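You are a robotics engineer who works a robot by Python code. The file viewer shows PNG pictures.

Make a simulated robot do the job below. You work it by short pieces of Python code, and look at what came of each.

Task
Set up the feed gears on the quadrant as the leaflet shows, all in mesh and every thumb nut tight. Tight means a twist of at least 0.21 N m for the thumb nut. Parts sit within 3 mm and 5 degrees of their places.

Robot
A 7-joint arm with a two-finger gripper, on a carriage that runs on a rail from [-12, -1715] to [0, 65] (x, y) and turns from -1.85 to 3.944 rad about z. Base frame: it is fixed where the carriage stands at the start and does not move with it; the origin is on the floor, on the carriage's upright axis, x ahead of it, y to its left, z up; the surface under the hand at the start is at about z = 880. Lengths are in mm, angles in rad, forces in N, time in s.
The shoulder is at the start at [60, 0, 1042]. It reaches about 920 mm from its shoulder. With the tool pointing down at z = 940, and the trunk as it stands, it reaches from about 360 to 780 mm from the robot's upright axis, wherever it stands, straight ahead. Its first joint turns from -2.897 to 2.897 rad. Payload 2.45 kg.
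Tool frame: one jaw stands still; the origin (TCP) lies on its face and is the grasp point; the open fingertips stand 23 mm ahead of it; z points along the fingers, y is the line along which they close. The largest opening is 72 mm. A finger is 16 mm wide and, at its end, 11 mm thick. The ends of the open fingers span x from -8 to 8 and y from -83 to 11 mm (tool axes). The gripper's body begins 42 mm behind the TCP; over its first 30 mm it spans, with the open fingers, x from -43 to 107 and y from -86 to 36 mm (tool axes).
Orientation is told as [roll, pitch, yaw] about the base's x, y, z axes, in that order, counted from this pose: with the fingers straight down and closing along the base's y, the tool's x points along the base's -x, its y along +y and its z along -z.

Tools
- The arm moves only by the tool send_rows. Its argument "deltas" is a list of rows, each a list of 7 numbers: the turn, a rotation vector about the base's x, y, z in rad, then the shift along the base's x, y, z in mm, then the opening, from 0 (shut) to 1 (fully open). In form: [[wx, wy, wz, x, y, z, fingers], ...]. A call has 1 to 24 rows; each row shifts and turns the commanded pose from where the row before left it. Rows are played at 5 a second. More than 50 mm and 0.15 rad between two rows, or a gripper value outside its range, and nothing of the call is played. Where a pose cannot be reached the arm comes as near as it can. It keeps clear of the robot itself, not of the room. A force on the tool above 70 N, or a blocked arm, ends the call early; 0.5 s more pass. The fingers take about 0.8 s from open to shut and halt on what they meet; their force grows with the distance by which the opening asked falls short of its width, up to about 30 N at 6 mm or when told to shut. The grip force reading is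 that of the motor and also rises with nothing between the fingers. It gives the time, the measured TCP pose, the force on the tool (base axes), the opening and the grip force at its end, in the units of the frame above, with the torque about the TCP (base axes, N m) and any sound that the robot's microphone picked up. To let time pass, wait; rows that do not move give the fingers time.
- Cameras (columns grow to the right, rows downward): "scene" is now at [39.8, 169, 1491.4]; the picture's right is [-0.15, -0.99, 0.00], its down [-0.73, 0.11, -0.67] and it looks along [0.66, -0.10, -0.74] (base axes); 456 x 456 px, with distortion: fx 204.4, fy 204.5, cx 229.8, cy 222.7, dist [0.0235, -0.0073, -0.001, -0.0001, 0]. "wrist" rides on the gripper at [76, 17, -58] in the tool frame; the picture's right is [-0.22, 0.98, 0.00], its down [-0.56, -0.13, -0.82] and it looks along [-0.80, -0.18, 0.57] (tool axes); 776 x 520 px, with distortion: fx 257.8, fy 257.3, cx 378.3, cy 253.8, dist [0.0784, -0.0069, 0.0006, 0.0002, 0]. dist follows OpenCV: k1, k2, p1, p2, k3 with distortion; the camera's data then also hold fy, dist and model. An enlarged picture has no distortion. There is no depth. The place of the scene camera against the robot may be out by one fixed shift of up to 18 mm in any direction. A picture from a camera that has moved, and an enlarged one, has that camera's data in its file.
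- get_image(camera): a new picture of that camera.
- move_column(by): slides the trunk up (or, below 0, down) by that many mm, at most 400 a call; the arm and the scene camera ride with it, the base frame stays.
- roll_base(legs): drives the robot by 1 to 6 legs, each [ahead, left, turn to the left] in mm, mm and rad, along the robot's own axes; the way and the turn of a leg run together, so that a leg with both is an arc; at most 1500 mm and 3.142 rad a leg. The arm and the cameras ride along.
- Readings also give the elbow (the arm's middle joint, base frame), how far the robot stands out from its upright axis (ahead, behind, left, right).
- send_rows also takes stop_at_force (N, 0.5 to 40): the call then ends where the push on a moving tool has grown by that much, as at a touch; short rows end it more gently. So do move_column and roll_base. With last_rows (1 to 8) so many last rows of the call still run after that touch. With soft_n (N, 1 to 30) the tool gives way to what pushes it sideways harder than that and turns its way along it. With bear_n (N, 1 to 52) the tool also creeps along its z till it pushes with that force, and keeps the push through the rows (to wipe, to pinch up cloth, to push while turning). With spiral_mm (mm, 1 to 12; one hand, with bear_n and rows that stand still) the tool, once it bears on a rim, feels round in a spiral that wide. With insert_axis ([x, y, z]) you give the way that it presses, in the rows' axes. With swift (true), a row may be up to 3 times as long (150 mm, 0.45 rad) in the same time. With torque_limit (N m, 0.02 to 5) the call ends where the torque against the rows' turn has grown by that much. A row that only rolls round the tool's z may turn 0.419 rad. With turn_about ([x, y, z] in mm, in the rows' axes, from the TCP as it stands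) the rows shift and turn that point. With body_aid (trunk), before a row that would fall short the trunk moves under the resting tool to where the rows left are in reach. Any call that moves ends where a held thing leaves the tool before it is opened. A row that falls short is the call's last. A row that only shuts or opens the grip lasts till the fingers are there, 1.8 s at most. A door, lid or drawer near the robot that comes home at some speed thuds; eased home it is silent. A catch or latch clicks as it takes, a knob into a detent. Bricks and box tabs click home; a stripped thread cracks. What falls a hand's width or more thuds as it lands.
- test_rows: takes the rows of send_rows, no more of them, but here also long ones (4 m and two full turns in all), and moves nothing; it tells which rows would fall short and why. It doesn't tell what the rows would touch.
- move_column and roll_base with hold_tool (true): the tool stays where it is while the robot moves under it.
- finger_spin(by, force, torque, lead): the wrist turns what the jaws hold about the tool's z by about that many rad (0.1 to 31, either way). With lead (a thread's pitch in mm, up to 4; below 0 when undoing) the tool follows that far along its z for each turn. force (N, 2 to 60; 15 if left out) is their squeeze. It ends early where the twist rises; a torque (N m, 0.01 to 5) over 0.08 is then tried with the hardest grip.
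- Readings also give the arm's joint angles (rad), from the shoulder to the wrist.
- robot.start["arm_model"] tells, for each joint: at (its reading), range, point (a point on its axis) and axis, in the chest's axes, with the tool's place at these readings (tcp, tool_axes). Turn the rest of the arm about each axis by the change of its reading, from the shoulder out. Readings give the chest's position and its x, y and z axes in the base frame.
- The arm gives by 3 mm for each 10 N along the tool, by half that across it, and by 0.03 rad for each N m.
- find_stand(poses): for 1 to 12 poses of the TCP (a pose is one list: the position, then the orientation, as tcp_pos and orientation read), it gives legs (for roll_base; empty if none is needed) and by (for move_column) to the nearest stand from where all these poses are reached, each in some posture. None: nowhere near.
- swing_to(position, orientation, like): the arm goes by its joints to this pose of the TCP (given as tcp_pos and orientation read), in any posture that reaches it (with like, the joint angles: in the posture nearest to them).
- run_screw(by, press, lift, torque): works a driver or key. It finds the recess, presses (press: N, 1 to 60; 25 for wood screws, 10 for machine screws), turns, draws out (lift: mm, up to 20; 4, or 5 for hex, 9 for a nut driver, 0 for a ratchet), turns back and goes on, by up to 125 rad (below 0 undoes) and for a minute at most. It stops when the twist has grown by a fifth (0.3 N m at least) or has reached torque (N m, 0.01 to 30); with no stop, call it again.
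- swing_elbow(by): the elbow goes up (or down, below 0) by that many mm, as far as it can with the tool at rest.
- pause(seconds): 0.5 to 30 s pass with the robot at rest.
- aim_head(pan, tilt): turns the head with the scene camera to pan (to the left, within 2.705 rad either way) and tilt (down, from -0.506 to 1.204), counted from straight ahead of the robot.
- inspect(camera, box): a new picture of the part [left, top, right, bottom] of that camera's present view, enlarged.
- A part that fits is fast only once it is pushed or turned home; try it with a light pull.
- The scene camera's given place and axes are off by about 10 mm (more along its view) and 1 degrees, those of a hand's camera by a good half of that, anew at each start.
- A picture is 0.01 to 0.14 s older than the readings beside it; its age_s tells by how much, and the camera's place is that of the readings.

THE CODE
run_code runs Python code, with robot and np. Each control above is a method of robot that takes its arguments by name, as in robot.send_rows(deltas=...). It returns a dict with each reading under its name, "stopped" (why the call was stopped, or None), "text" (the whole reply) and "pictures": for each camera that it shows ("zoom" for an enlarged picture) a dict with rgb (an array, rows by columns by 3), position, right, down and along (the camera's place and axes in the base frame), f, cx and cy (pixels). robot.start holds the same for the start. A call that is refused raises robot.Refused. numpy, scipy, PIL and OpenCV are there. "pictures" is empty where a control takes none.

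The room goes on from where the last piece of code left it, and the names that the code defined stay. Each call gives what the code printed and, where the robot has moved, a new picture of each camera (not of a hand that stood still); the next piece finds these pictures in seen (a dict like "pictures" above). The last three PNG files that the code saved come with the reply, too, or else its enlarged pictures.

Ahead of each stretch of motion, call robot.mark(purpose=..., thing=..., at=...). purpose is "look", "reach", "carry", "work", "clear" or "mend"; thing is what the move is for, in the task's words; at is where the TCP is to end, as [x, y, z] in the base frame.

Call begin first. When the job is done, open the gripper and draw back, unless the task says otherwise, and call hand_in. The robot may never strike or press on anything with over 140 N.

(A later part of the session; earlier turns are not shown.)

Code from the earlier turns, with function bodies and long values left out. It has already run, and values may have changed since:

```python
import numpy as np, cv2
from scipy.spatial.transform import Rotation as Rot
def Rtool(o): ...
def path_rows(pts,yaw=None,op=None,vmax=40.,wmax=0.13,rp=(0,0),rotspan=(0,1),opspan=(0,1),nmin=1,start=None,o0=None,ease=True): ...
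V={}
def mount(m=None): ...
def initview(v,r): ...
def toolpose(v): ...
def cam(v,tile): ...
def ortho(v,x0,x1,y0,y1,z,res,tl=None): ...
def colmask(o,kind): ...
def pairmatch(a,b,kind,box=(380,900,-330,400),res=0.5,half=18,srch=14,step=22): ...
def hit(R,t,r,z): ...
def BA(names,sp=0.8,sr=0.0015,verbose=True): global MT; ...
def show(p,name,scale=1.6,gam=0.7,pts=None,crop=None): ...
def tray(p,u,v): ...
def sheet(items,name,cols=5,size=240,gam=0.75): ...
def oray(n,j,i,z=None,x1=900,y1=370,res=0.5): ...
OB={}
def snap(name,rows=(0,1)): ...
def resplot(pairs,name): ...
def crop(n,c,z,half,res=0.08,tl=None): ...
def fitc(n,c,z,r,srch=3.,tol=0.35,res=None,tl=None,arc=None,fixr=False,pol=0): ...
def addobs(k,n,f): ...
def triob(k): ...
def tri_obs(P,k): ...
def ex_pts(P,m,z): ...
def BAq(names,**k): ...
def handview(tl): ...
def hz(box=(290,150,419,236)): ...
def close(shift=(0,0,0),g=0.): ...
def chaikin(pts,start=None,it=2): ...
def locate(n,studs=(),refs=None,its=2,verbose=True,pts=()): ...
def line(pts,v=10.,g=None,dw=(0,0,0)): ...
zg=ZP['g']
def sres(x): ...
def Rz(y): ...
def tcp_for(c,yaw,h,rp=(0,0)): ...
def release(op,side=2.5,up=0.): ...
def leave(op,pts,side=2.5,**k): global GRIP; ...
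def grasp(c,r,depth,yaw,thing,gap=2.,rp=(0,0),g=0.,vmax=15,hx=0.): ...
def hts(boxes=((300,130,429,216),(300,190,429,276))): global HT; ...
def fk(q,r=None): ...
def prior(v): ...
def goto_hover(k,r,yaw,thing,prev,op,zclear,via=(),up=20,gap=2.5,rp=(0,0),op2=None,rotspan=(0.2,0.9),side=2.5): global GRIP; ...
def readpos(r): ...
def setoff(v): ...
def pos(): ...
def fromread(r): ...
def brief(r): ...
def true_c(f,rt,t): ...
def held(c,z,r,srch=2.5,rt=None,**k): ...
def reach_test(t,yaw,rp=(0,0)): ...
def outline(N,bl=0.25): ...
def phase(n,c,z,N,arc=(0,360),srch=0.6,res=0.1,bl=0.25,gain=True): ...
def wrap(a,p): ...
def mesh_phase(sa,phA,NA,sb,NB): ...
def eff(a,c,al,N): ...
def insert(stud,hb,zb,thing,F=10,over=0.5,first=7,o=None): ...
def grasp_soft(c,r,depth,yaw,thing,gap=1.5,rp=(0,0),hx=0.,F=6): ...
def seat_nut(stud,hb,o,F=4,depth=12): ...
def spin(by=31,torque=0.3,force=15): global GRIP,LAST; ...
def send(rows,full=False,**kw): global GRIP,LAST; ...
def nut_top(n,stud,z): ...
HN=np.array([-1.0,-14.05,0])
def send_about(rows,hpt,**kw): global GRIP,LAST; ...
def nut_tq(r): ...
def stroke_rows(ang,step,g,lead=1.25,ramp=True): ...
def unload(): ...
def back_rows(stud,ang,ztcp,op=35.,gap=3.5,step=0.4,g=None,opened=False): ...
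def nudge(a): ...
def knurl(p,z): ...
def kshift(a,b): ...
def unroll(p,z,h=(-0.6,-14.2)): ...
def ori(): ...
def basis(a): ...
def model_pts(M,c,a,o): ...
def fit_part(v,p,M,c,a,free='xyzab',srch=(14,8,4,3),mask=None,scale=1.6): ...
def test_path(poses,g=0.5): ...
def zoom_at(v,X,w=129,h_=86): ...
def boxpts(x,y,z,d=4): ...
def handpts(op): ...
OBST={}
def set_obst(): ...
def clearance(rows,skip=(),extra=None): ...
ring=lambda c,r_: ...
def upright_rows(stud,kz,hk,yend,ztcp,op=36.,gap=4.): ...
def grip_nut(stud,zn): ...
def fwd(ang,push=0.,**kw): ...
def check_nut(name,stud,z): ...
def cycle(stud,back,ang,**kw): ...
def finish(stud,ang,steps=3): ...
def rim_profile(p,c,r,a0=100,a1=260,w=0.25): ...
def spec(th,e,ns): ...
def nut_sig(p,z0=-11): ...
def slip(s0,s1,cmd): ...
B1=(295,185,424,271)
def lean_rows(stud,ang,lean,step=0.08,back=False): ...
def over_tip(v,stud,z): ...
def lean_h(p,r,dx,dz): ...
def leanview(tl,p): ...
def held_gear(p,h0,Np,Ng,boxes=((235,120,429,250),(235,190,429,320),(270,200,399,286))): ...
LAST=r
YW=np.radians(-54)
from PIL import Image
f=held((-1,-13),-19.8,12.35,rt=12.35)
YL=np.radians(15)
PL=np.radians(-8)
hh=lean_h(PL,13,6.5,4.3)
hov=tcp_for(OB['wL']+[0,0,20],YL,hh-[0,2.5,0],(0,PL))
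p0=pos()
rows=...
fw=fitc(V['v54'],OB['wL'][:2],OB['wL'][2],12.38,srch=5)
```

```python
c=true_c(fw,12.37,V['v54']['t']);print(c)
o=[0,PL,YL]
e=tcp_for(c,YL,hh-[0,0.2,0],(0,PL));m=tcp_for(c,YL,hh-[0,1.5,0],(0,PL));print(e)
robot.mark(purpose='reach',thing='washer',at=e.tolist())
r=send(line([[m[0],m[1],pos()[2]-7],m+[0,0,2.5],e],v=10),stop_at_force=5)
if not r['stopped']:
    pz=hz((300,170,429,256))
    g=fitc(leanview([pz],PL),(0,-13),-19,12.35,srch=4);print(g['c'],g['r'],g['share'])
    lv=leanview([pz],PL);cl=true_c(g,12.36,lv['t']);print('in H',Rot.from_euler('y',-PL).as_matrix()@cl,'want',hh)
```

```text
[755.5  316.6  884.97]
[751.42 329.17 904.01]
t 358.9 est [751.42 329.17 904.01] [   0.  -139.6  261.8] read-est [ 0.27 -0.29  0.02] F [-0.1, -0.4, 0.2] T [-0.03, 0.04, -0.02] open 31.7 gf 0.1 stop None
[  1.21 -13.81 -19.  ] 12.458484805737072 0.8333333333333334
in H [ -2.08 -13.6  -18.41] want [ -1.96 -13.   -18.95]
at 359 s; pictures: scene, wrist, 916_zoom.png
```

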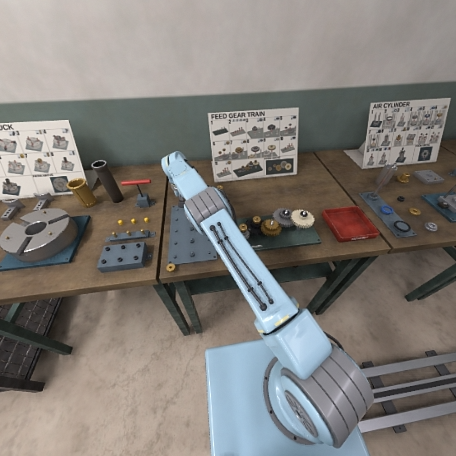

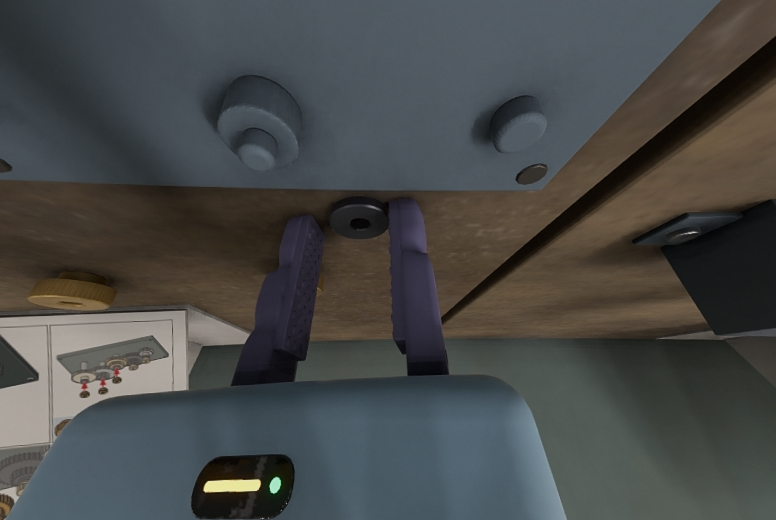

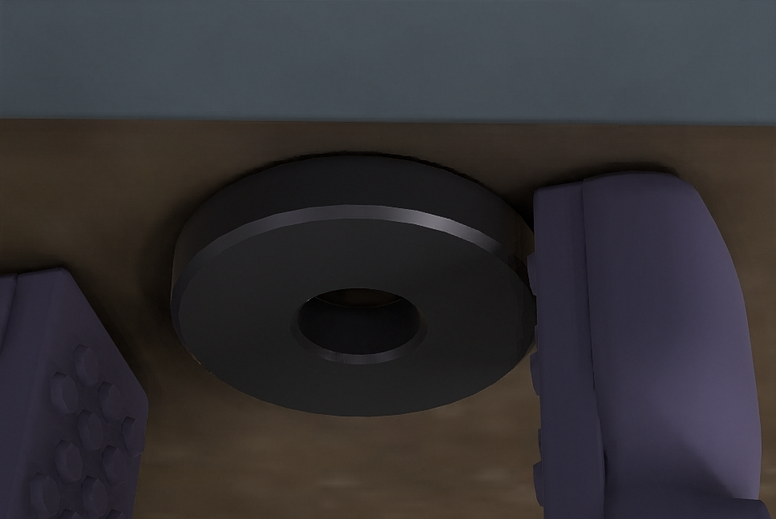

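```python
r=send([[0,0,0,0,0,0,0]])
def held_lean(p,r0,z,c0=(1,-13)):
    pz=hz((300,170,429,256));lv=leanview([pz],p)
    g=fitc(lv,c0,z,r0,srch=4);cl=true_c(g,r0,lv['t']);g['l']=cl;g['h']=Rot.from_euler('y',-p).as_matrix()@cl
    print(g['c'],round(g['r'],3),round(g['share'],2),'in H',g['h']);return g
f=held_lean(PL,12.36,-18.5)
down=Rot.from_euler('y',-PL).as_matrix()@[0,0,-1]
hb=f['h']+5*down
hov=tcp_for(OB['st3']+[0,0,7],YL,hb,(0,PL));print(hov)
p0=pos()
rows=path_rows(chaikin([[p0[0]-4,p0[1]-1,955],[640,190,1005],[hov[0]+12,hov[1]+30,1008],hov]),vmax=36)
clearance(rows)
ins=tcp_for(np.r_[OB['st3'][:2],zg+50.4],YL,hb,(0,PL))
clearance(np.vstack([rows,[0,0,0,*(ins-hov),0],[0,0,0,0,0,0,32/72]]),skip=('st3','st3h'))
print(robot.test_rows(deltas=rows.tolist())['text'])
```

```text
t 359.4 est [751.42 329.17 904.01] [   0.  -139.6  261.8] read-est [ 0.65 -1.07 -0.02] F [0.2, 0.2, 0.1] T [-0.03, -0.03, 0.0] open 24.7 gf 30.0 stop None
   ! mean force: [-0.04, -0.12, 0.33]
[  0.65 -13.11 -18.5 ] 12.377 0.76 in H [ -2.04 -13.08 -18.31]
[512.97  15.54 995.09]
[(('fix', 'bench'), 7.1), (('mov', 'bench'), 7.1), (('mov', 'st3'), 10.1), (('fix', 'st3'), 11.5), (('mov', 'p4'), 25.0), (('fix', 'p3'), 26.7), (('mov', 'p3'), 26.7)]
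[(('fix', 'p3'), 0.3), (('mov', 'p3'), 0.3), (('mov', 'g4'), 0.3), (('fix', 'bench'), 7.1), (('mov', 'bench'), 7.1), (('mov', 'p4'), 10.0), (('fix', 'g3'), 14.3)]
every row is in reach
at 359 s; pictures: scene, wrist, 919_zoom.png
```

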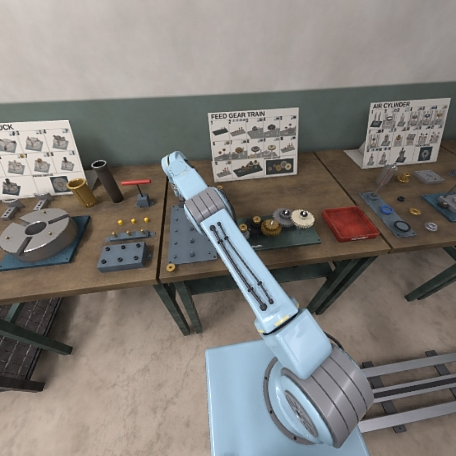

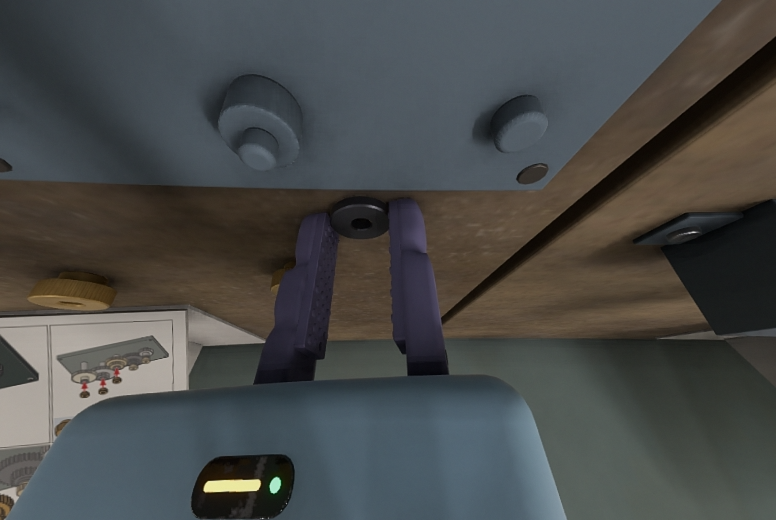

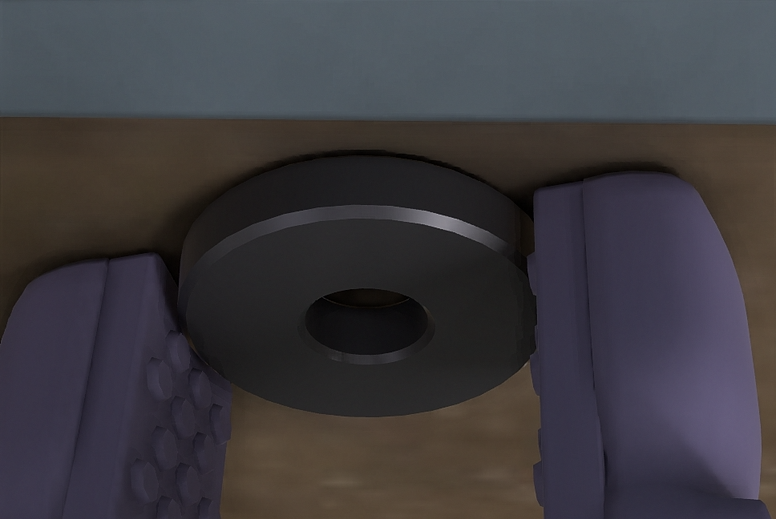

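```python
robot.mark(purpose='carry',thing='washer',at=hov.tolist())
r=send(rows)
snap('v55');ov=locate('v55')
f=held_lean(PL,12.36,-18.5)
Image.fromarray(f['ov']).save('ov.png')
```

```text
t 363.1 est [512.97  15.54 995.09] [   0.  -139.6  261.8] read-est [-0.48  0.65  0.38] F [-0.2, -0.2, -0.6] T [0.05, 0.0, 0.04] open 24.7 gf 30.1 stop None
v55 matches 123 med 0.2 pts [] sd [0.1  0.2  0.15] 
  tool [512.77  15.29 995.45] [  -1.4 -142.8  263.4] d [ 0.92 -0.76 -0.34] fk [ 0.9  -0.08 -0.52] rot [ 0.61 -0.41 -0.77]
[  0.64 -13.04 -18.5 ] 12.376 0.78 in H [ -2.04 -13.01 -18.32]
at 363 s; pictures: scene, wrist, ov.png
```

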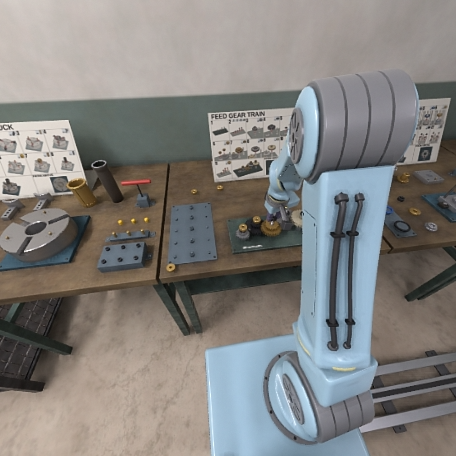

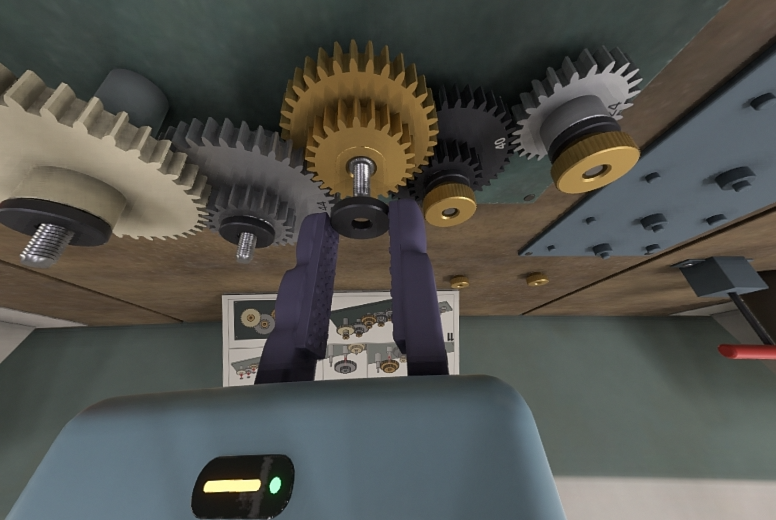

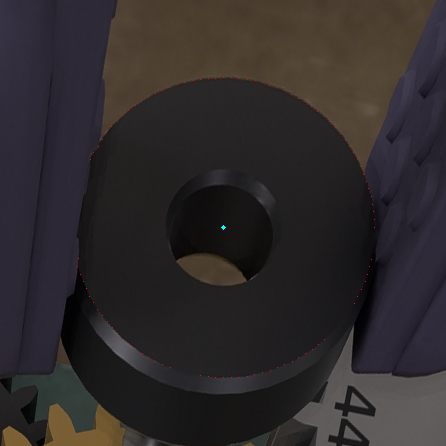

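```python
ov=locate('v55',studs=('st4','st5'))
print(pos(),ori())
```

```text
  st4 [-0.24  0.14  0.  ] 0.24
  st5 [-0.85  0.8   0.  ] 0.09
v55 matches 123 med 0.2 pts [] sd [0.1  0.2  0.15] 
  tool [512.77  15.28 995.45] [  -1.4 -142.7  263.4] d [ 0.92 -0.76 -0.33] fk [ 0.91 -0.08 -0.52] rot [ 0.62 -0.39 -0.76]
[512.77  15.28 995.45] [-0.   -0.14  0.26]
at 363 s; pictures: none, as the robot has not moved
```

```python
hb=f['h']+5*down
r=insert('st3',hb,zg+51.2,'washer',F=4,over=0.0,first=5,o=[0,PL,YL])
p=robot.inspect(camera='wrist',box=[300,170,429,256])
```

```text
corr [0.21 0.19] [ 0.5   3.36 -1.43] to [512.99  15.47 969.47]
t 364.6 est [512.99  15.47 969.47] [  -0.  -139.6  261.8] read-est [ 0.96 -1.59 -0.39] F [0.4, 0.2, -0.6] T [-0.02, -0.03, -0.03] open 24.7 gf 29.6 stop None
at 365 s; pictures: scene, wrist, 935_zoom.png
```

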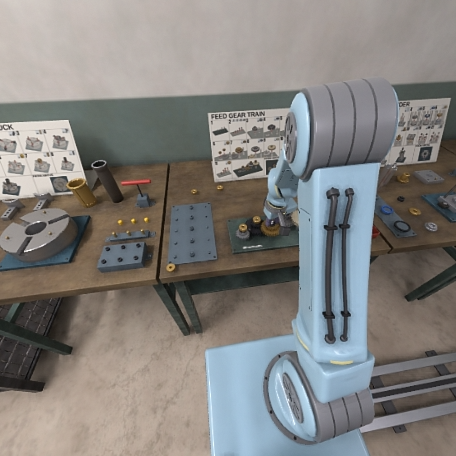

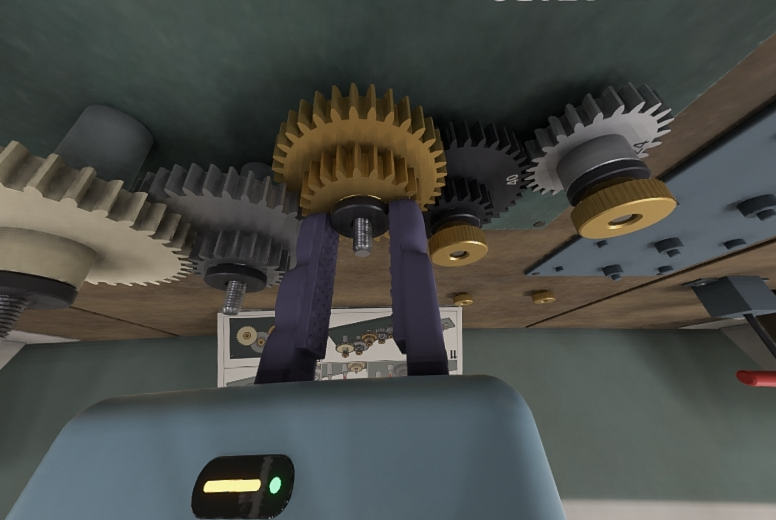

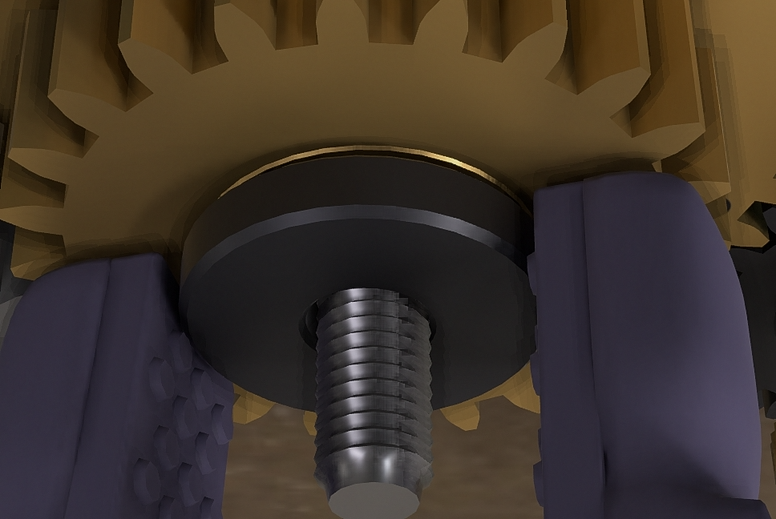

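```python
print(HN,B1,LAST['joint_angles'] if 'joint_angles' in LAST else LAST.keys())
p=robot.inspect(camera='scene',box=[150,245,195,290])
```

```text
[ -1.   -14.05   0.  ] (295, 185, 424, 271) dict_keys(['stopped', 'text', 'clock', 'tcp_pos', 'orientation', 'contact_force', 'ft_torque', 'opening', 'grasp_force', 'joint angles', 'elbow', "joints allow a turn about the tool's z of", 'trunk travel left (down, up)', 'robot x, y, heading', 'stands out', 'chest position', 'chest axes', 'head pan, tilt', 'pictures'])
at 365 s; pictures: 937_zoom.png
```

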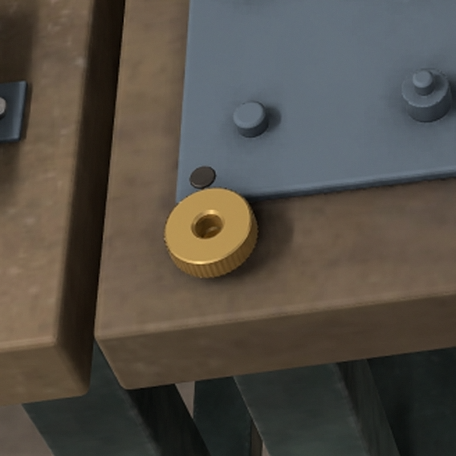

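```python
OBST['w3']=(*OB['st3'][:2],13,950.6)
print(LAST['joint angles'],LAST["joints allow a turn about the tool's z of"])
YN=3.0
hov=tcp_for(OB['nF']+[0,0,20],YN,[-1,-14-2.5,-23]);e=tcp_for(OB['nF'],YN,[-1,-14.2,-11]);print(hov,e)
for y3 in (2.5,2.6,2.7,2.8):
    s3=tcp_for(OB['st3']+[0,0,7],y3,[-1,-14,-27])
    s3b=tcp_for(OB['st3']+[0,0,7],y3,[-1,-14,-11])
    print(y3,test_path([(np.r_[pos()[:2],1010],ori()),(hov+[0,0,30],[0,0,YN]),(e,[0,0,YN]),(hov+[0,0,60],[0,0,YN]),(s3,[0,0,y3]),(s3b,[0,0,y3])]))
for y4 in (-2.8,-2.9,-3.0,-3.1):
    s3=tcp_for(OB['st3']+[0,0,7],2.6,[-1,-14,-27])
    print(y4,test_path([(np.r_[pos()[:2],1010],ori()),(s3,[0,0,2.6]),(tcp_for(OB['st3']+[0,0,7],y4,[-1,-14,-11]),[0,0,y4])]))
```

```text
[-0.089, 0.459, -0.272, 2.061, 0.182, 0.623, -0.853] [5.76, -3.142]
[419.01 351.32 939.87] [419.33 353.6  907.87]
2.5 (9, 'every row is in reach')
2.6 (9, 'every row is in reach')
2.7 (9, 'every row is in reach')
2.8 (9, 'every row is in reach')
-2.8 (13, 'every row is in reach')
-2.9 (13, 'every row is in reach')
-3.0 (13, 'every row is in reach')
-3.1 (14, 'every row is in reach')
at 365 s; pictures: scene, wrist
```

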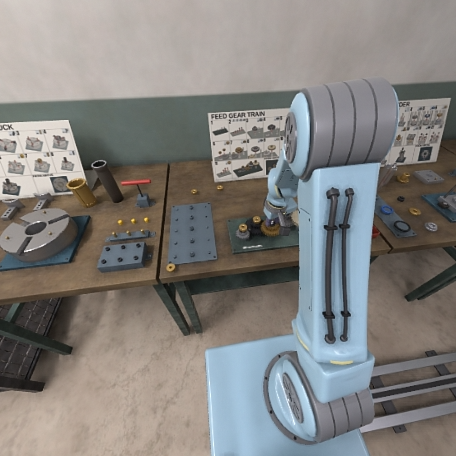

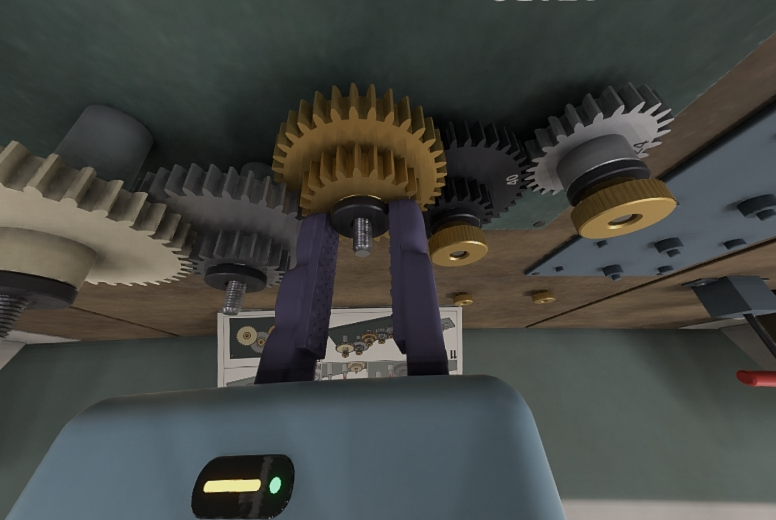

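```python
print([j['range'] for j in robot.start['arm_model']['joints']] if 'joints' in robot.start['arm_model'] else robot.start['arm_model'])
print(LAST['text'])
p0=pos()+Rtool(ori())[:,1]*2.5
rows=path_rows(chaikin([[p0[0],p0[1],1025],[470,230,1020],[hov[0]+3,hov[1]-10,985],hov]),yaw=YN,rp=(0,0),op=36,opspan=(0.3,0.8),rotspan=(0.1,0.95),vmax=45,wmax=0.148)
print(len(rows));clearance(rows)
rows=path_rows(chaikin([[p0[0],p0[1],1025],[470,230,1020],[hov[0]+3,hov[1]-10,985],hov]),yaw=YN,rp=(0,0),op=36,opspan=(0.3,0.8),rotspan=(0.1,0.95),vmax=45,wmax=0.3)
print(len(rows));print(robot.test_rows(deltas=rows.tolist())['text'])
```

```text
{'at': [-0.08587, 0.19164, 0.00855, 1.46835, -0.55781, 1.78704, -0.46164], 'range': [[-2.86234, 2.86234], [-1.46608, 2.05949], [-2.56563, 2.56563], [0.03491, 2.56563], [-2.86234, 2.86234], [-2.86234, 2.86234], [-3.00197, 3.00197]], 'point': [[60.0, 0.0, -168.4], [60.0, 0.0, 0.0], [83.1, 2.0, 119.5], [174.4, 10.2, 391.2], [280.7, 20.2, 420.1], [499.2, 40.8, 400.4], [499.2, 40.9, 330.4]], 'axis': [[0.0, 0.0, -1.0], [-0.0857, 0.9963, 0.0], [0.1897, 0.0163, 0.9817], [-0.094, 0.9956, 0.0016], [0.9916, 0.0938, -0.089], [0.3862, 0.7752, -0.4999], [0.0002, 0.0002, -1.0]], 'slides': [False, False, False, False, False, False, False], 'tcp': [499.2, 40.9, 218.8], 'tool_axes': [[-1.0, 0.0004, -0.0002], [0.0004, 1.0, 0.0002], [0.0002, 0.0002, -1.0]]}
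clock: 364.6
tcp_pos: [513.4, 14.6, 969.4]
orientation: [0.0, -0.134, 0.264]
contact_force: [0.4, 0.2, -0.6]
ft_torque: [-0.02, -0.03, -0.03]
opening: 24.7
grasp_force: 29.6
joint angles: [-0.089, 0.459, -0.272, 2.061, 0.182, 0.623, -0.853]
elbow: [274.3, 71.3, 1383.0]
joints allow a turn about the tool's z of: [5.76, -3.142]
trunk travel left (down, up): [-521.0, 69.0]
robot x, y, heading: [1.8, 60.5, 0.004]
stands out: [552.0, 228.0, 227.0, 1986.0]
chest position: [0.3, 60.0, 1037.8]
chest axes: [[1.0, 0.0037, 0.0], [-0.0037, 1.0, 0.0], [0.0, 0.0, 1.0]]
head pan, tilt: [-0.155, 0.836]
28
[(('mov', 'w3'), 0.0), (('fix', 'w3'), 0.2), (('fix', 'p3'), 4.9), (('mov', 'p3'), 4.9), (('mov', 'g4'), 5.0), (('mov', 'st3'), 7.4), (('mov', 'st3h'), 8.2)]
14
every row is in reach
at 365 s; pictures: scene, wrist
```

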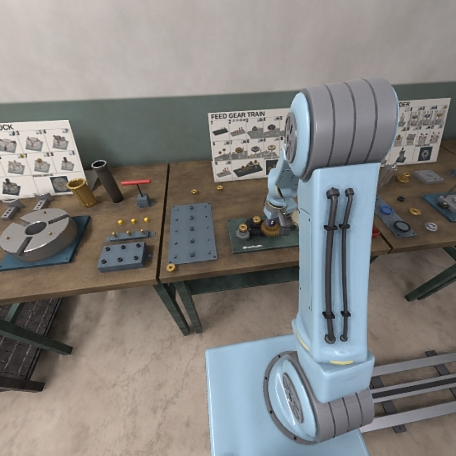

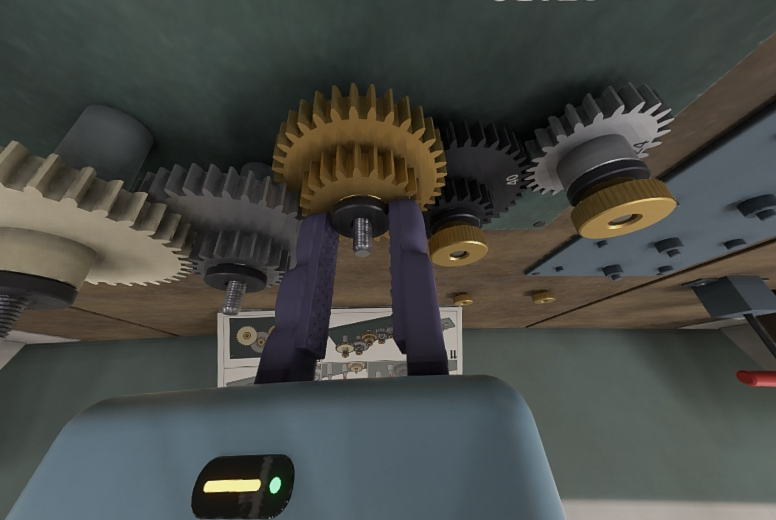

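```python
robot.mark(purpose='clear',thing='washer',at=(pos()+Rtool(ori())[:,1]*2.5).tolist())
release(32,2.5,up=0.5)
p0=pos()
rows=path_rows(chaikin([[p0[0],p0[1],1035],[470,230,1020],[hov[0]+3,hov[1]-10,985],hov]),yaw=YN,rp=(0,0),op=36,opspan=(0.3,0.8),rotspan=(0.1,0.95),vmax=42,wmax=0.25)
print(len(rows));clearance(rows)
robot.mark(purpose='reach',thing='thumb nut',at=hov.tolist())
r=send(rows,swift=True);print(r['joint angles'],r['elbow'])
snap('v56')
fw=fitc(V['v56'],OB['nF'][:2],OB['nF'][2],13.39,srch=5);print(fw['c'],fw['r'],fw['share'])
Image.fromarray(fw['ov']).save('ov.png')
```

```text
t 365.4 est [512.34  17.89 969.97] [  -0.  -139.6  261.8] read-est [ 0.21 -0.87  0.02] F [-0.3, -0.1, 0.2] T [0.01, 0.01, -0.03] open 31.5 gf 0.0 stop None
17
[(('fix', 'w3'), 4.2), (('mov', 'w3'), 5.6), (('fix', 'p3'), 8.4), (('mov', 'p3'), 8.4), (('mov', 'g4'), 8.4), (('fix', 'st3'), 11.0), (('fix', 'st3h'), 12.6)]
t 369.2 est [419.01 351.32 939.87] [   0.    0. 3000.] read-est [ 0.6  -0.49 -0.38] F [0.6, 0.7, 0.0] T [0.0, 0.0, 0.06] open 35.5 gf 0.0 stop None
[-0.438, 0.574, 0.321, 1.969, -0.49, 0.756, -2.248] [282.4, 179.5, 1360.5]
[423.51 367.71 896.87] 13.41305490852787 0.8
at 369 s; pictures: scene, wrist, ov.png
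```

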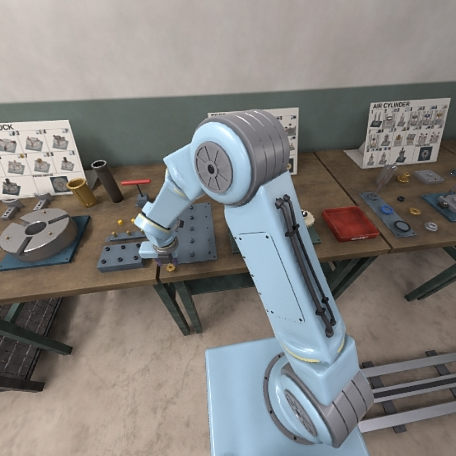

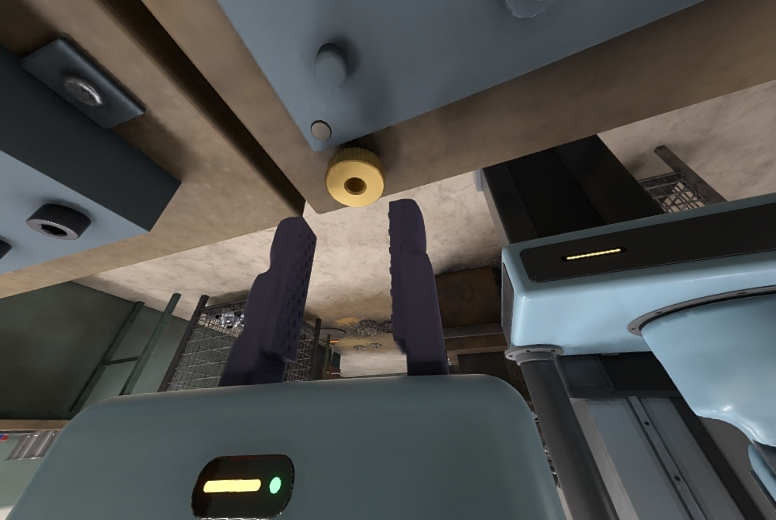

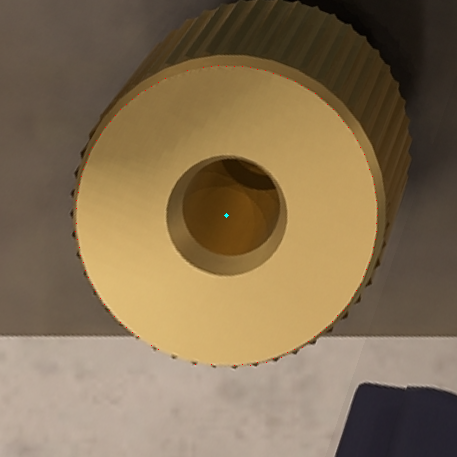

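```python
im,xs,ys=crop('v56',(430,365),886.87,40,0.15,None)
im=im.copy()
c=true_c(fw,13.39,V['v56']['t']);print(c)
e=tcp_for(c,YN,[-1,-14.2,-11])
for (x0,x1,y0,y1) in ((-9,8,0,13),(-9,8,-49,-36)):
    P=np.array([[x0,y0,0],[x1,y0,0],[x1,y1,0],[x0,y1,0]])@Rz(YN).T+e
    cv2.polylines(im,[np.int32(np.c_[(ys[0]-P[:,1])/0.15,(xs[0]-P[:,0])/0.15])],True,(255,0,0),1)
Image.fromarray(im).save('ov.png')
```

```text
[423.63 367.65 897.04]
at 369 s; pictures: ov.png
```

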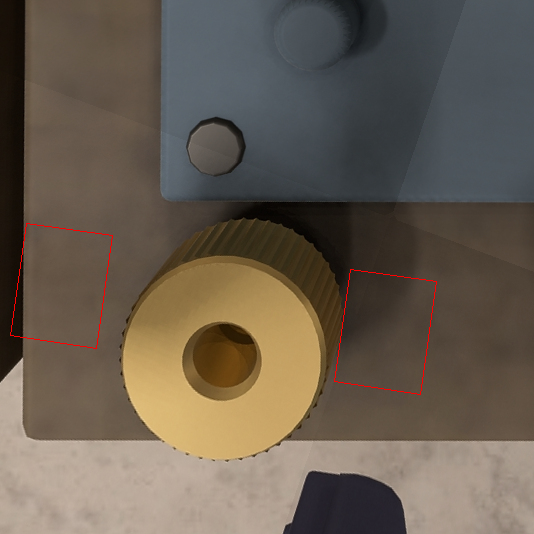

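```python
r=grasp(c,14,12,YN,'thumb nut',gap=1.8,hx=-1.0)
hts();f=held((-1,-14),-11,13.39,rt=13.39)
hb=f['h']-[0,0,16]
Y3=2.5
hov=tcp_for(OB['st3']+[0,0,7],Y3,hb);print(hov)
p0=pos()
rows=path_rows(chaikin([[p0[0],p0[1],950],[470,200,990],[hov[0]-6,hov[1]+30,1008],hov]),yaw=Y3,rotspan=(0.15,0.85),vmax=32)
th=np.linspace(0,2*np.pi,24);ex=np.vstack([np.c_[f['h'][0]+rr*np.cos(th),f['h'][1]+rr*np.sin(th),np.full(24,f['h'][2]-dz)] for rr,dz in((14,10),(9,16))])
clearance(rows,extra=ex);print(len(rows),robot.test_rows(deltas=rows.tolist())['text'])
```

```text
t 370.8 est [420.64 353.73 908.04] [   0.    0. 3000.] read-est [ 0.46 -0.31 -0.72] F [-0.8, 0.7, -1.3] T [0.05, -0.01, 0.0] open 26.5 gf 29.7 stop None
held [  0.12 -14.19 -11.  ] 13.502 0.78 -> [ -0.55 -13.97 -10.46]
[508.06  -7.82 998.13]
[(('held', 'bench'), 7.3), (('held', 'st3'), 8.3), (('fix', 'bench'), 11.2), (('mov', 'bench'), 11.2), (('fix', 'st3'), 14.0), (('mov', 'st3'), 14.2), (('held', 'n1'), 20.6)]
17 every row is in reach
at 371 s; pictures: scene, wrist, 962_zoom.png, 963_zoom.png
```

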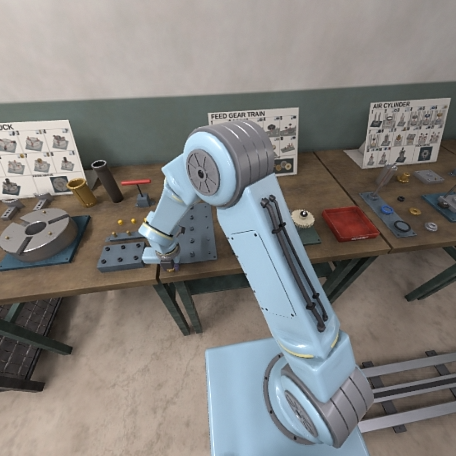

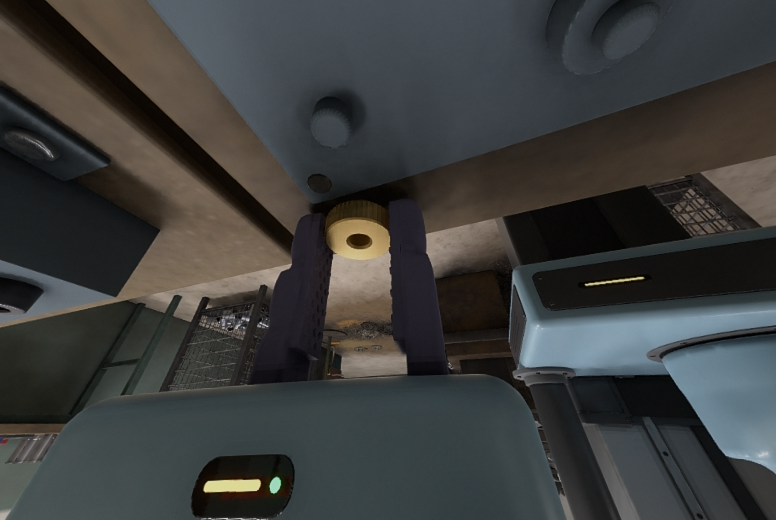

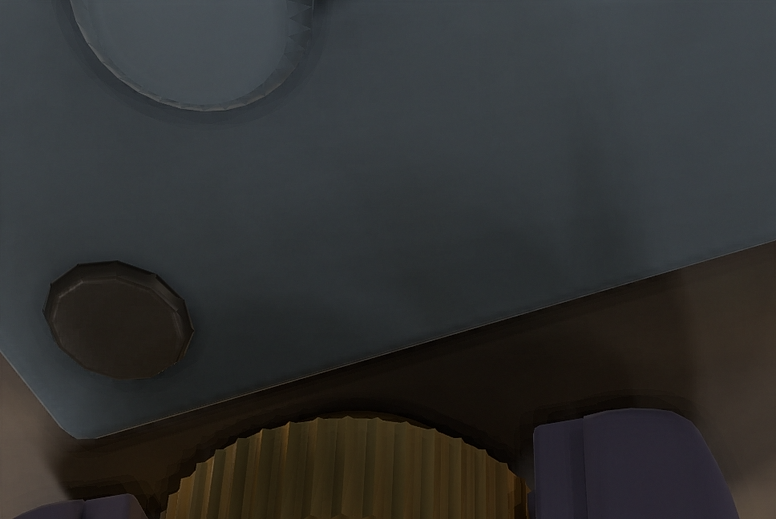

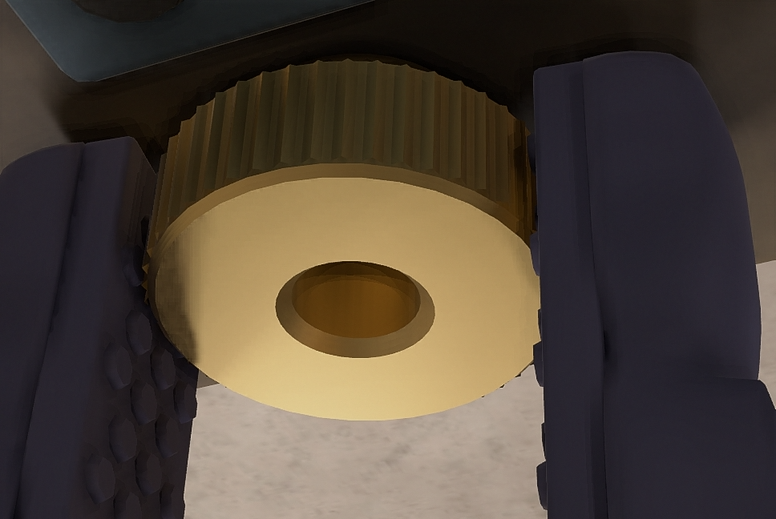

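```python
robot.mark(purpose='carry',thing='thumb nut',at=hov.tolist())
r=send(rows);print(r['joint angles'],r['elbow'])
snap('v57');ov=locate('v57')
hts();f=held((-1,-14),-10.5,13.39,rt=13.39)
Image.fromarray(f['ov']).save('ov.png')
```

```text
t 374.7 est [508.06  -7.82 998.13] [   0.    0. 2500.] read-est [ 0.86 -1.92 -0.32] F [0.6, -0.7, -0.6] T [-0.01, 0.02, 0.01] open 26.5 gf 29.7 stop None
[0.309, 0.442, 0.201, 1.95, -0.365, 0.892, -2.761] [260.3, 8.2, 1387.8]
v57 matches 80 med 0.18 pts [] sd [0.3  0.18 0.17] 
  tool [508.45  -8.27 998.02] [   5.3   -1.  2498. ] d [ 0.6   0.56 -0.28] fk [ 0.68  0.94 -0.07] rot [0.37 0.27 0.99]
held [ -0.5  -13.97 -10.5 ] 13.403 0.78 -> [ -0.58 -13.95 -10.44]
at 375 s; pictures: scene, wrist, ov.png
```

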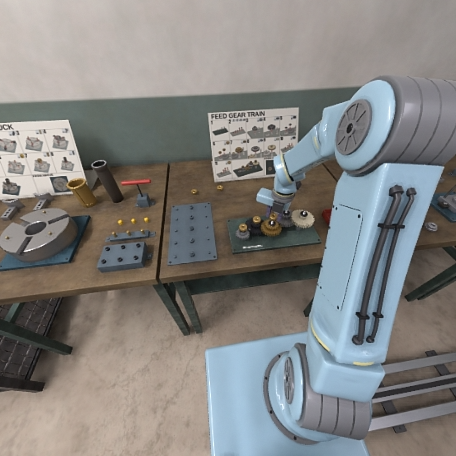

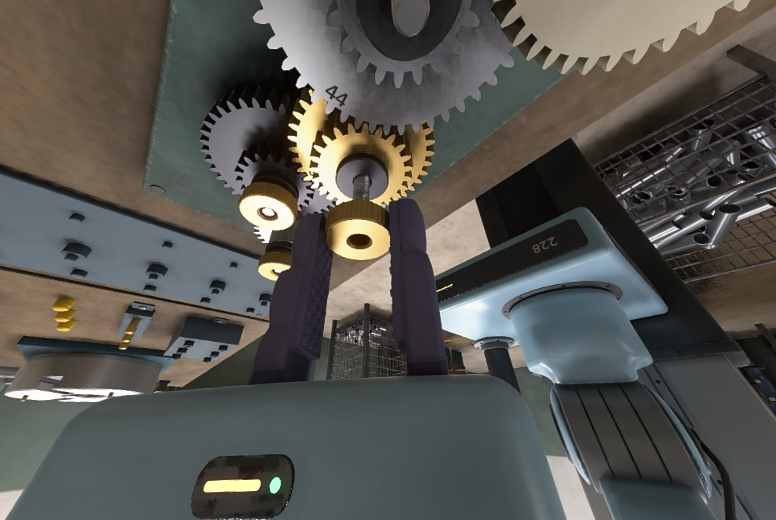

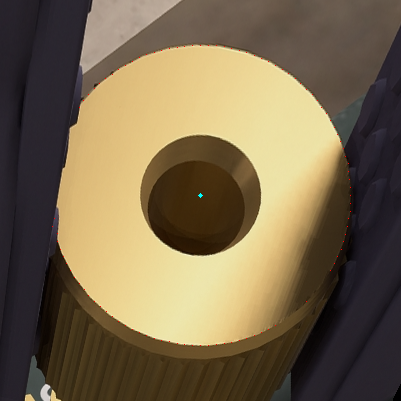

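```python
OB['n2top']=OB['st2']+[0,0,1.75];OB['n1top']=OB['st1']+[0,0,1.71]
g=fitc('v57',OB['n2top'],OB['n2top'][2],5.37,srch=1.5);print(g['c']-OB['n2top'],g['r'],g['share'])
g2=fitc('v57',OB['st3'],OB['st3'][2]-14.2,12.38,srch=1.5);print(g2['c']-OB['st3'],g2['r'],g2['share'])
ov=locate('v57',pts=[('n2top',5.37)])
g2=fitc('v57',OB['st3'],OB['st3'][2]-14.2,12.38,srch=1.5);print(g2['c']-OB['st3'],g2['r'],g2['share'])
Image.fromarray(g2['ov']).save('ov.png')
```

```text
[ 0.18 -0.05  0.  ] 5.329337167508642 0.9916666666666667
[  0.13  -0.32 -14.2 ] 12.434892488021015 0.6083333333333333
  n2top [ 0.19 -0.06  0.  ] 0.88
v57 matches 82 med 0.19 pts [[0.02, -0.01]] sd [0.11 0.09 0.08] 
  tool [508.21  -8.2  998.02] [   5.1    0.4 2497.6] d [ 0.37  0.63 -0.29] fk [ 0.45  1.02 -0.07] rot [-0.23 -0.94  0.65]
[ -0.06  -0.28 -14.2 ] 12.429150262066901 0.6166666666666667
at 375 s; pictures: ov.png
```

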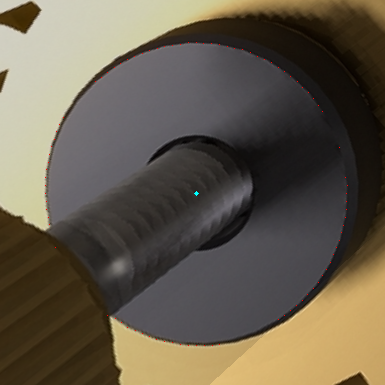

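```python
r=seat_nut('st3',f['h']-[0,0,16],[0,0,Y3],F=4)
print(r['joint angles'],r["joints allow a turn about the tool's z of"])
hts();f=held((-1,-14),-10.5,13.39,rt=13.39)
print('nut top over tip',pos()[2]+f['h'][2]-OB['st3'][2])
for a in (5.4,5.6,5.8):
    rows=stroke_rows(a,0.3,0)
    print(a,test_path([(tcp_for([*OB['st3'][:2],pos()[2]-1],Y3-a,HN),[0,0,Y3-a])],g=0))
```

```text
corr [-0.16  0.42] tip touch at [508.05  -7.78 991.11]
t 377.4 est [507.61  -7.6  981.61] [  -6.     3.3 2497.7] read-est [0. 0. 0.] F [-0.2, 0.8, 0.1] T [0.02, 0.01, -0.02] open 26.7 gf 29.9 stop stopped in row 11: the force on the tool changed by as much as was asked; the commanded pose now lies on the row's line, as far along as the tool got
   ! stopped in row 11: the force on the tool changed by as much as was asked; the commanded pose now lies on the row's line, as far along as the tool got
sunk 9.493641970066392
[0.312, 0.464, 0.204, 1.974, -0.349, 0.827, -2.738] [6.283, -0.873]
held [ -0.89 -13.9  -10.5 ] 13.379 0.72 -> [ -0.83 -13.92 -10.55]
nut top over tip 6.388665410967178
5.4 (8, 'every row is in reach')
5.6 (8, 'every row is in reach')
5.8 (9, 'every row is in reach')
at 377 s; pictures: scene, wrist, 980_zoom.png, 981_zoom.png
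```

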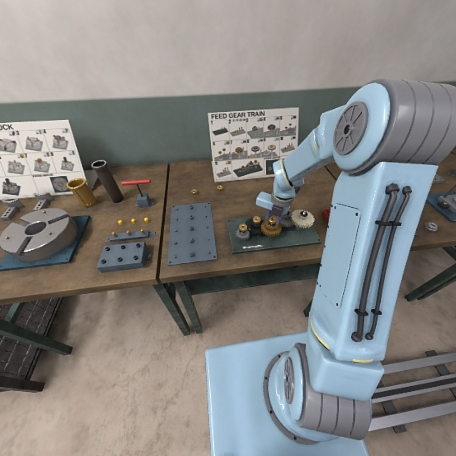

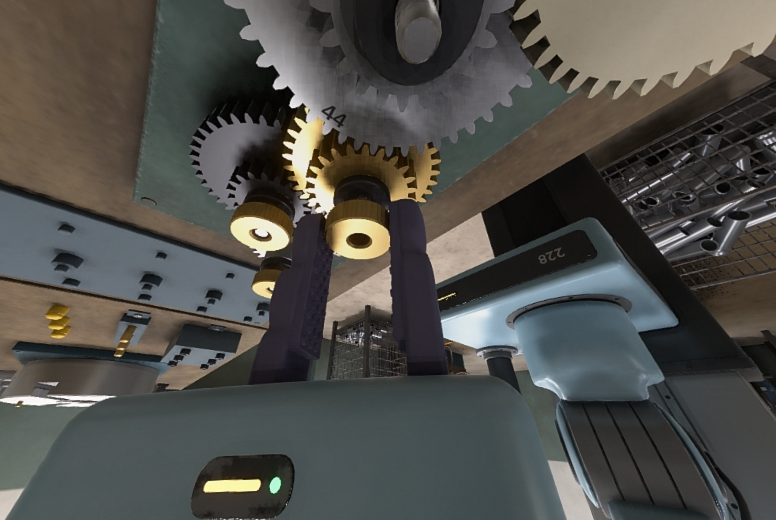

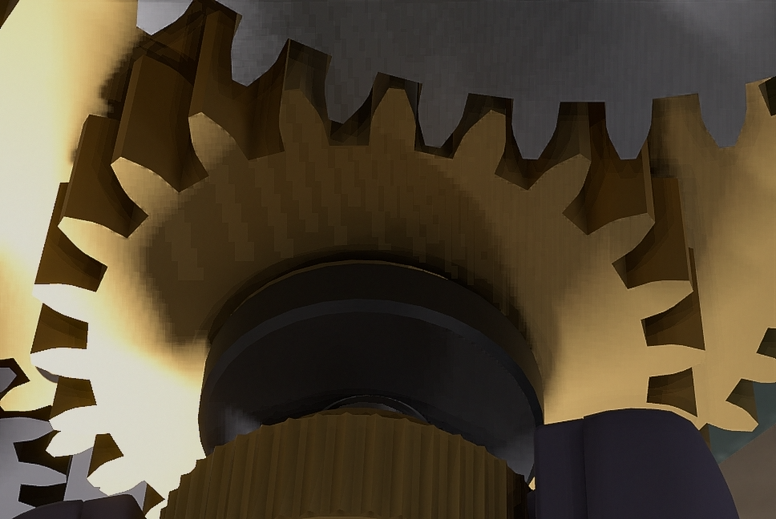

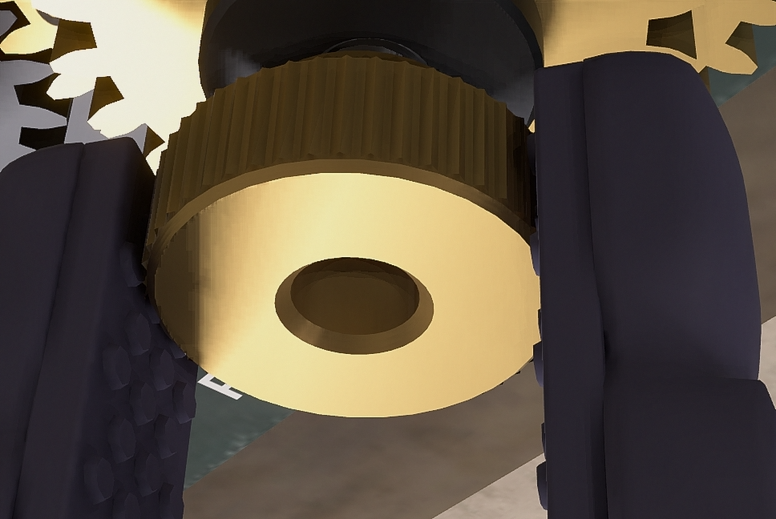

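```python
robot.mark(purpose='work',thing='thumb nut',at=tcp_for([*OB['st3'][:2],pos()[2]-1.6],Y3-5.55,HN).tolist())
r=fwd(5.55,push=0.6,torque_limit=0.15);print(r['joint angles'],r['elbow'])
zn=check_nut('v58','st3',OB['st3'][2]+5.8)
```

```text
t 381.7 est [517.16 -11.1  979.91] [   -6.      3.3 -3052.3] read-est [0.87 0.79 1.23] F [0.3, 0.6, 2.0] T [0.02, 0.0, 0.01] open 26.7 gf 30.3 stop None
   nut torque 0.015 q7 1.628
[-0.667, 0.906, -1.297, 1.937, 0.614, 1.349, 1.628] [338.1, 233.5, 1278.5]
v58 matches 13 med 0.15 pts [] sd [0.34 0.48 0.27] 
  tool [517.28 -11.13 981.03] [   -7.1     4.4 -3049.5] d [ 0.19 -0.28 -0.21] fk [-0.33  0.1  -0.14] rot [ 0.37 -0.61  1.07]
nut top [516.84   2.94 970.45] side error 0.1 r 5.35 share 1.0 over tip 5.78
at 382 s; pictures: scene, wrist, a.png
```

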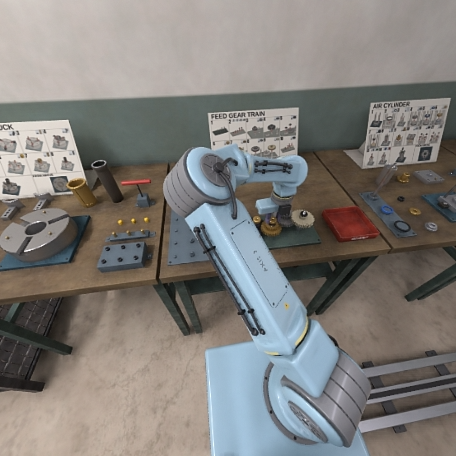

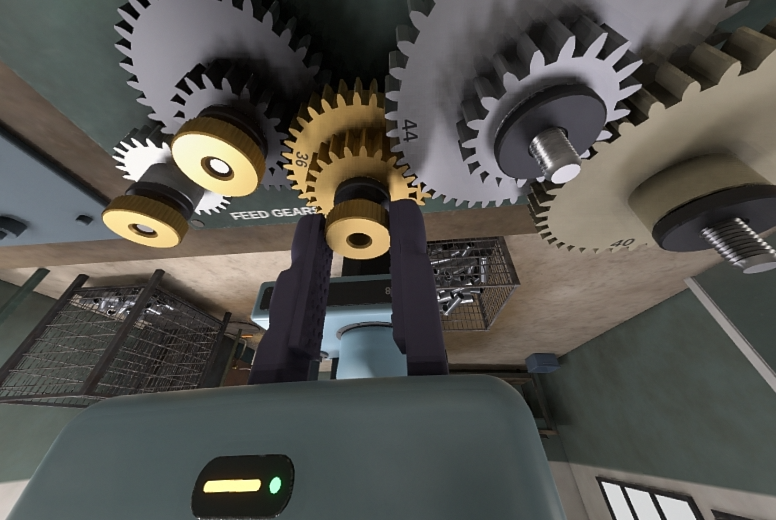

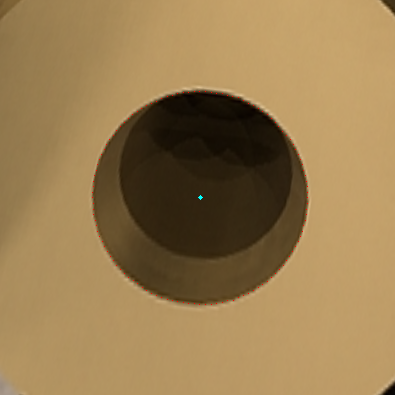

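```python
ZN=[zn]
r=cycle('st3',5.2,5.2,torque_limit=0.15);print(r['joint angles'],r['elbow'])
if not r['stopped']:
    r=cycle('st3',5.2,5.2,torque_limit=0.15);print(r['joint angles'],r['elbow'])
OB['st4top']=OB['st4'].copy()
v=snap('v59');locate('v59',studs=('st4',),pts=[('n2top',5.37)]);zn,ff=nut_top('v59','st3',ZN[0]);unload();print(ZN[0]-OB['st3'][2],pos()[2]-zn)
```

```text
t 385.8 est [504.48  -3.87 981.75] [   0.     0.  2150.5] read-est [ 0.4  -1.37 -0.4 ] F [1.8, 0.2, 0.5] T [-0.02, -0.07, 0.0] open 26.7 gf 30.2 stop None
t 390.0 est [517.08 -11.09 980.72] [    0.      0.  -3049.5] read-est [ 0.85 -0.36  0.11] F [3.1, -0.4, 1.7] T [-0.07, -0.01, -0.02] open 26.7 gf 30.2 stop None
   nut torque 0.021 q7 1.642
[-0.672, 0.904, -1.297, 1.939, 0.611, 1.337, 1.642] [336.7, 235.4, 1281.5]
t 394.1 est [504.48  -3.87 980.72] [   0.     0.  2150.5] read-est [ 0.23 -1.2  -1.24] F [2.5, 0.7, 0.1] T [0.0, -0.02, 0.0] open 27.5 gf 29.8 stop None
t 398.4 est [517.08 -11.09 979.69] [    0.      0.  -3049.5] read-est [ 0.49 -0.19 -0.92] F [3.7, 0.7, 2.9] T [0.02, 0.02, -0.04] open 26.9 gf 30.0 stop None
   nut torque 0.01 q7 1.63
[-0.67, 0.909, -1.295, 1.941, 0.621, 1.333, 1.63] [336.6, 236.6, 1280.6]
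  st4 [ 0.14 -0.1   0.  ] 1.0
  n2top [ 0.08 -0.01  0.  ] 1.0
v59 matches 11 med 0.1 pts [[0.0, -0.01], [0.0, 0.0]] sd [0.06 0.11 0.06] 
  tool [517.47 -10.91 978.63] [    3.5     4.  -3046.4] d [ 0.12  0.12 -0.31] fk [-0.37  0.61 -0.33] rot [-0.55 -0.67 -0.24]
nut top [516.87   3.09 968.23] side error 0.04 r 5.36 share 0.88 over tip 3.56
3.715045966010507 10.393960255846537
at 398 s; pictures: scene, wrist, 1007_zoom.png, 1008_zoom.png, 1009_zoom.png
```

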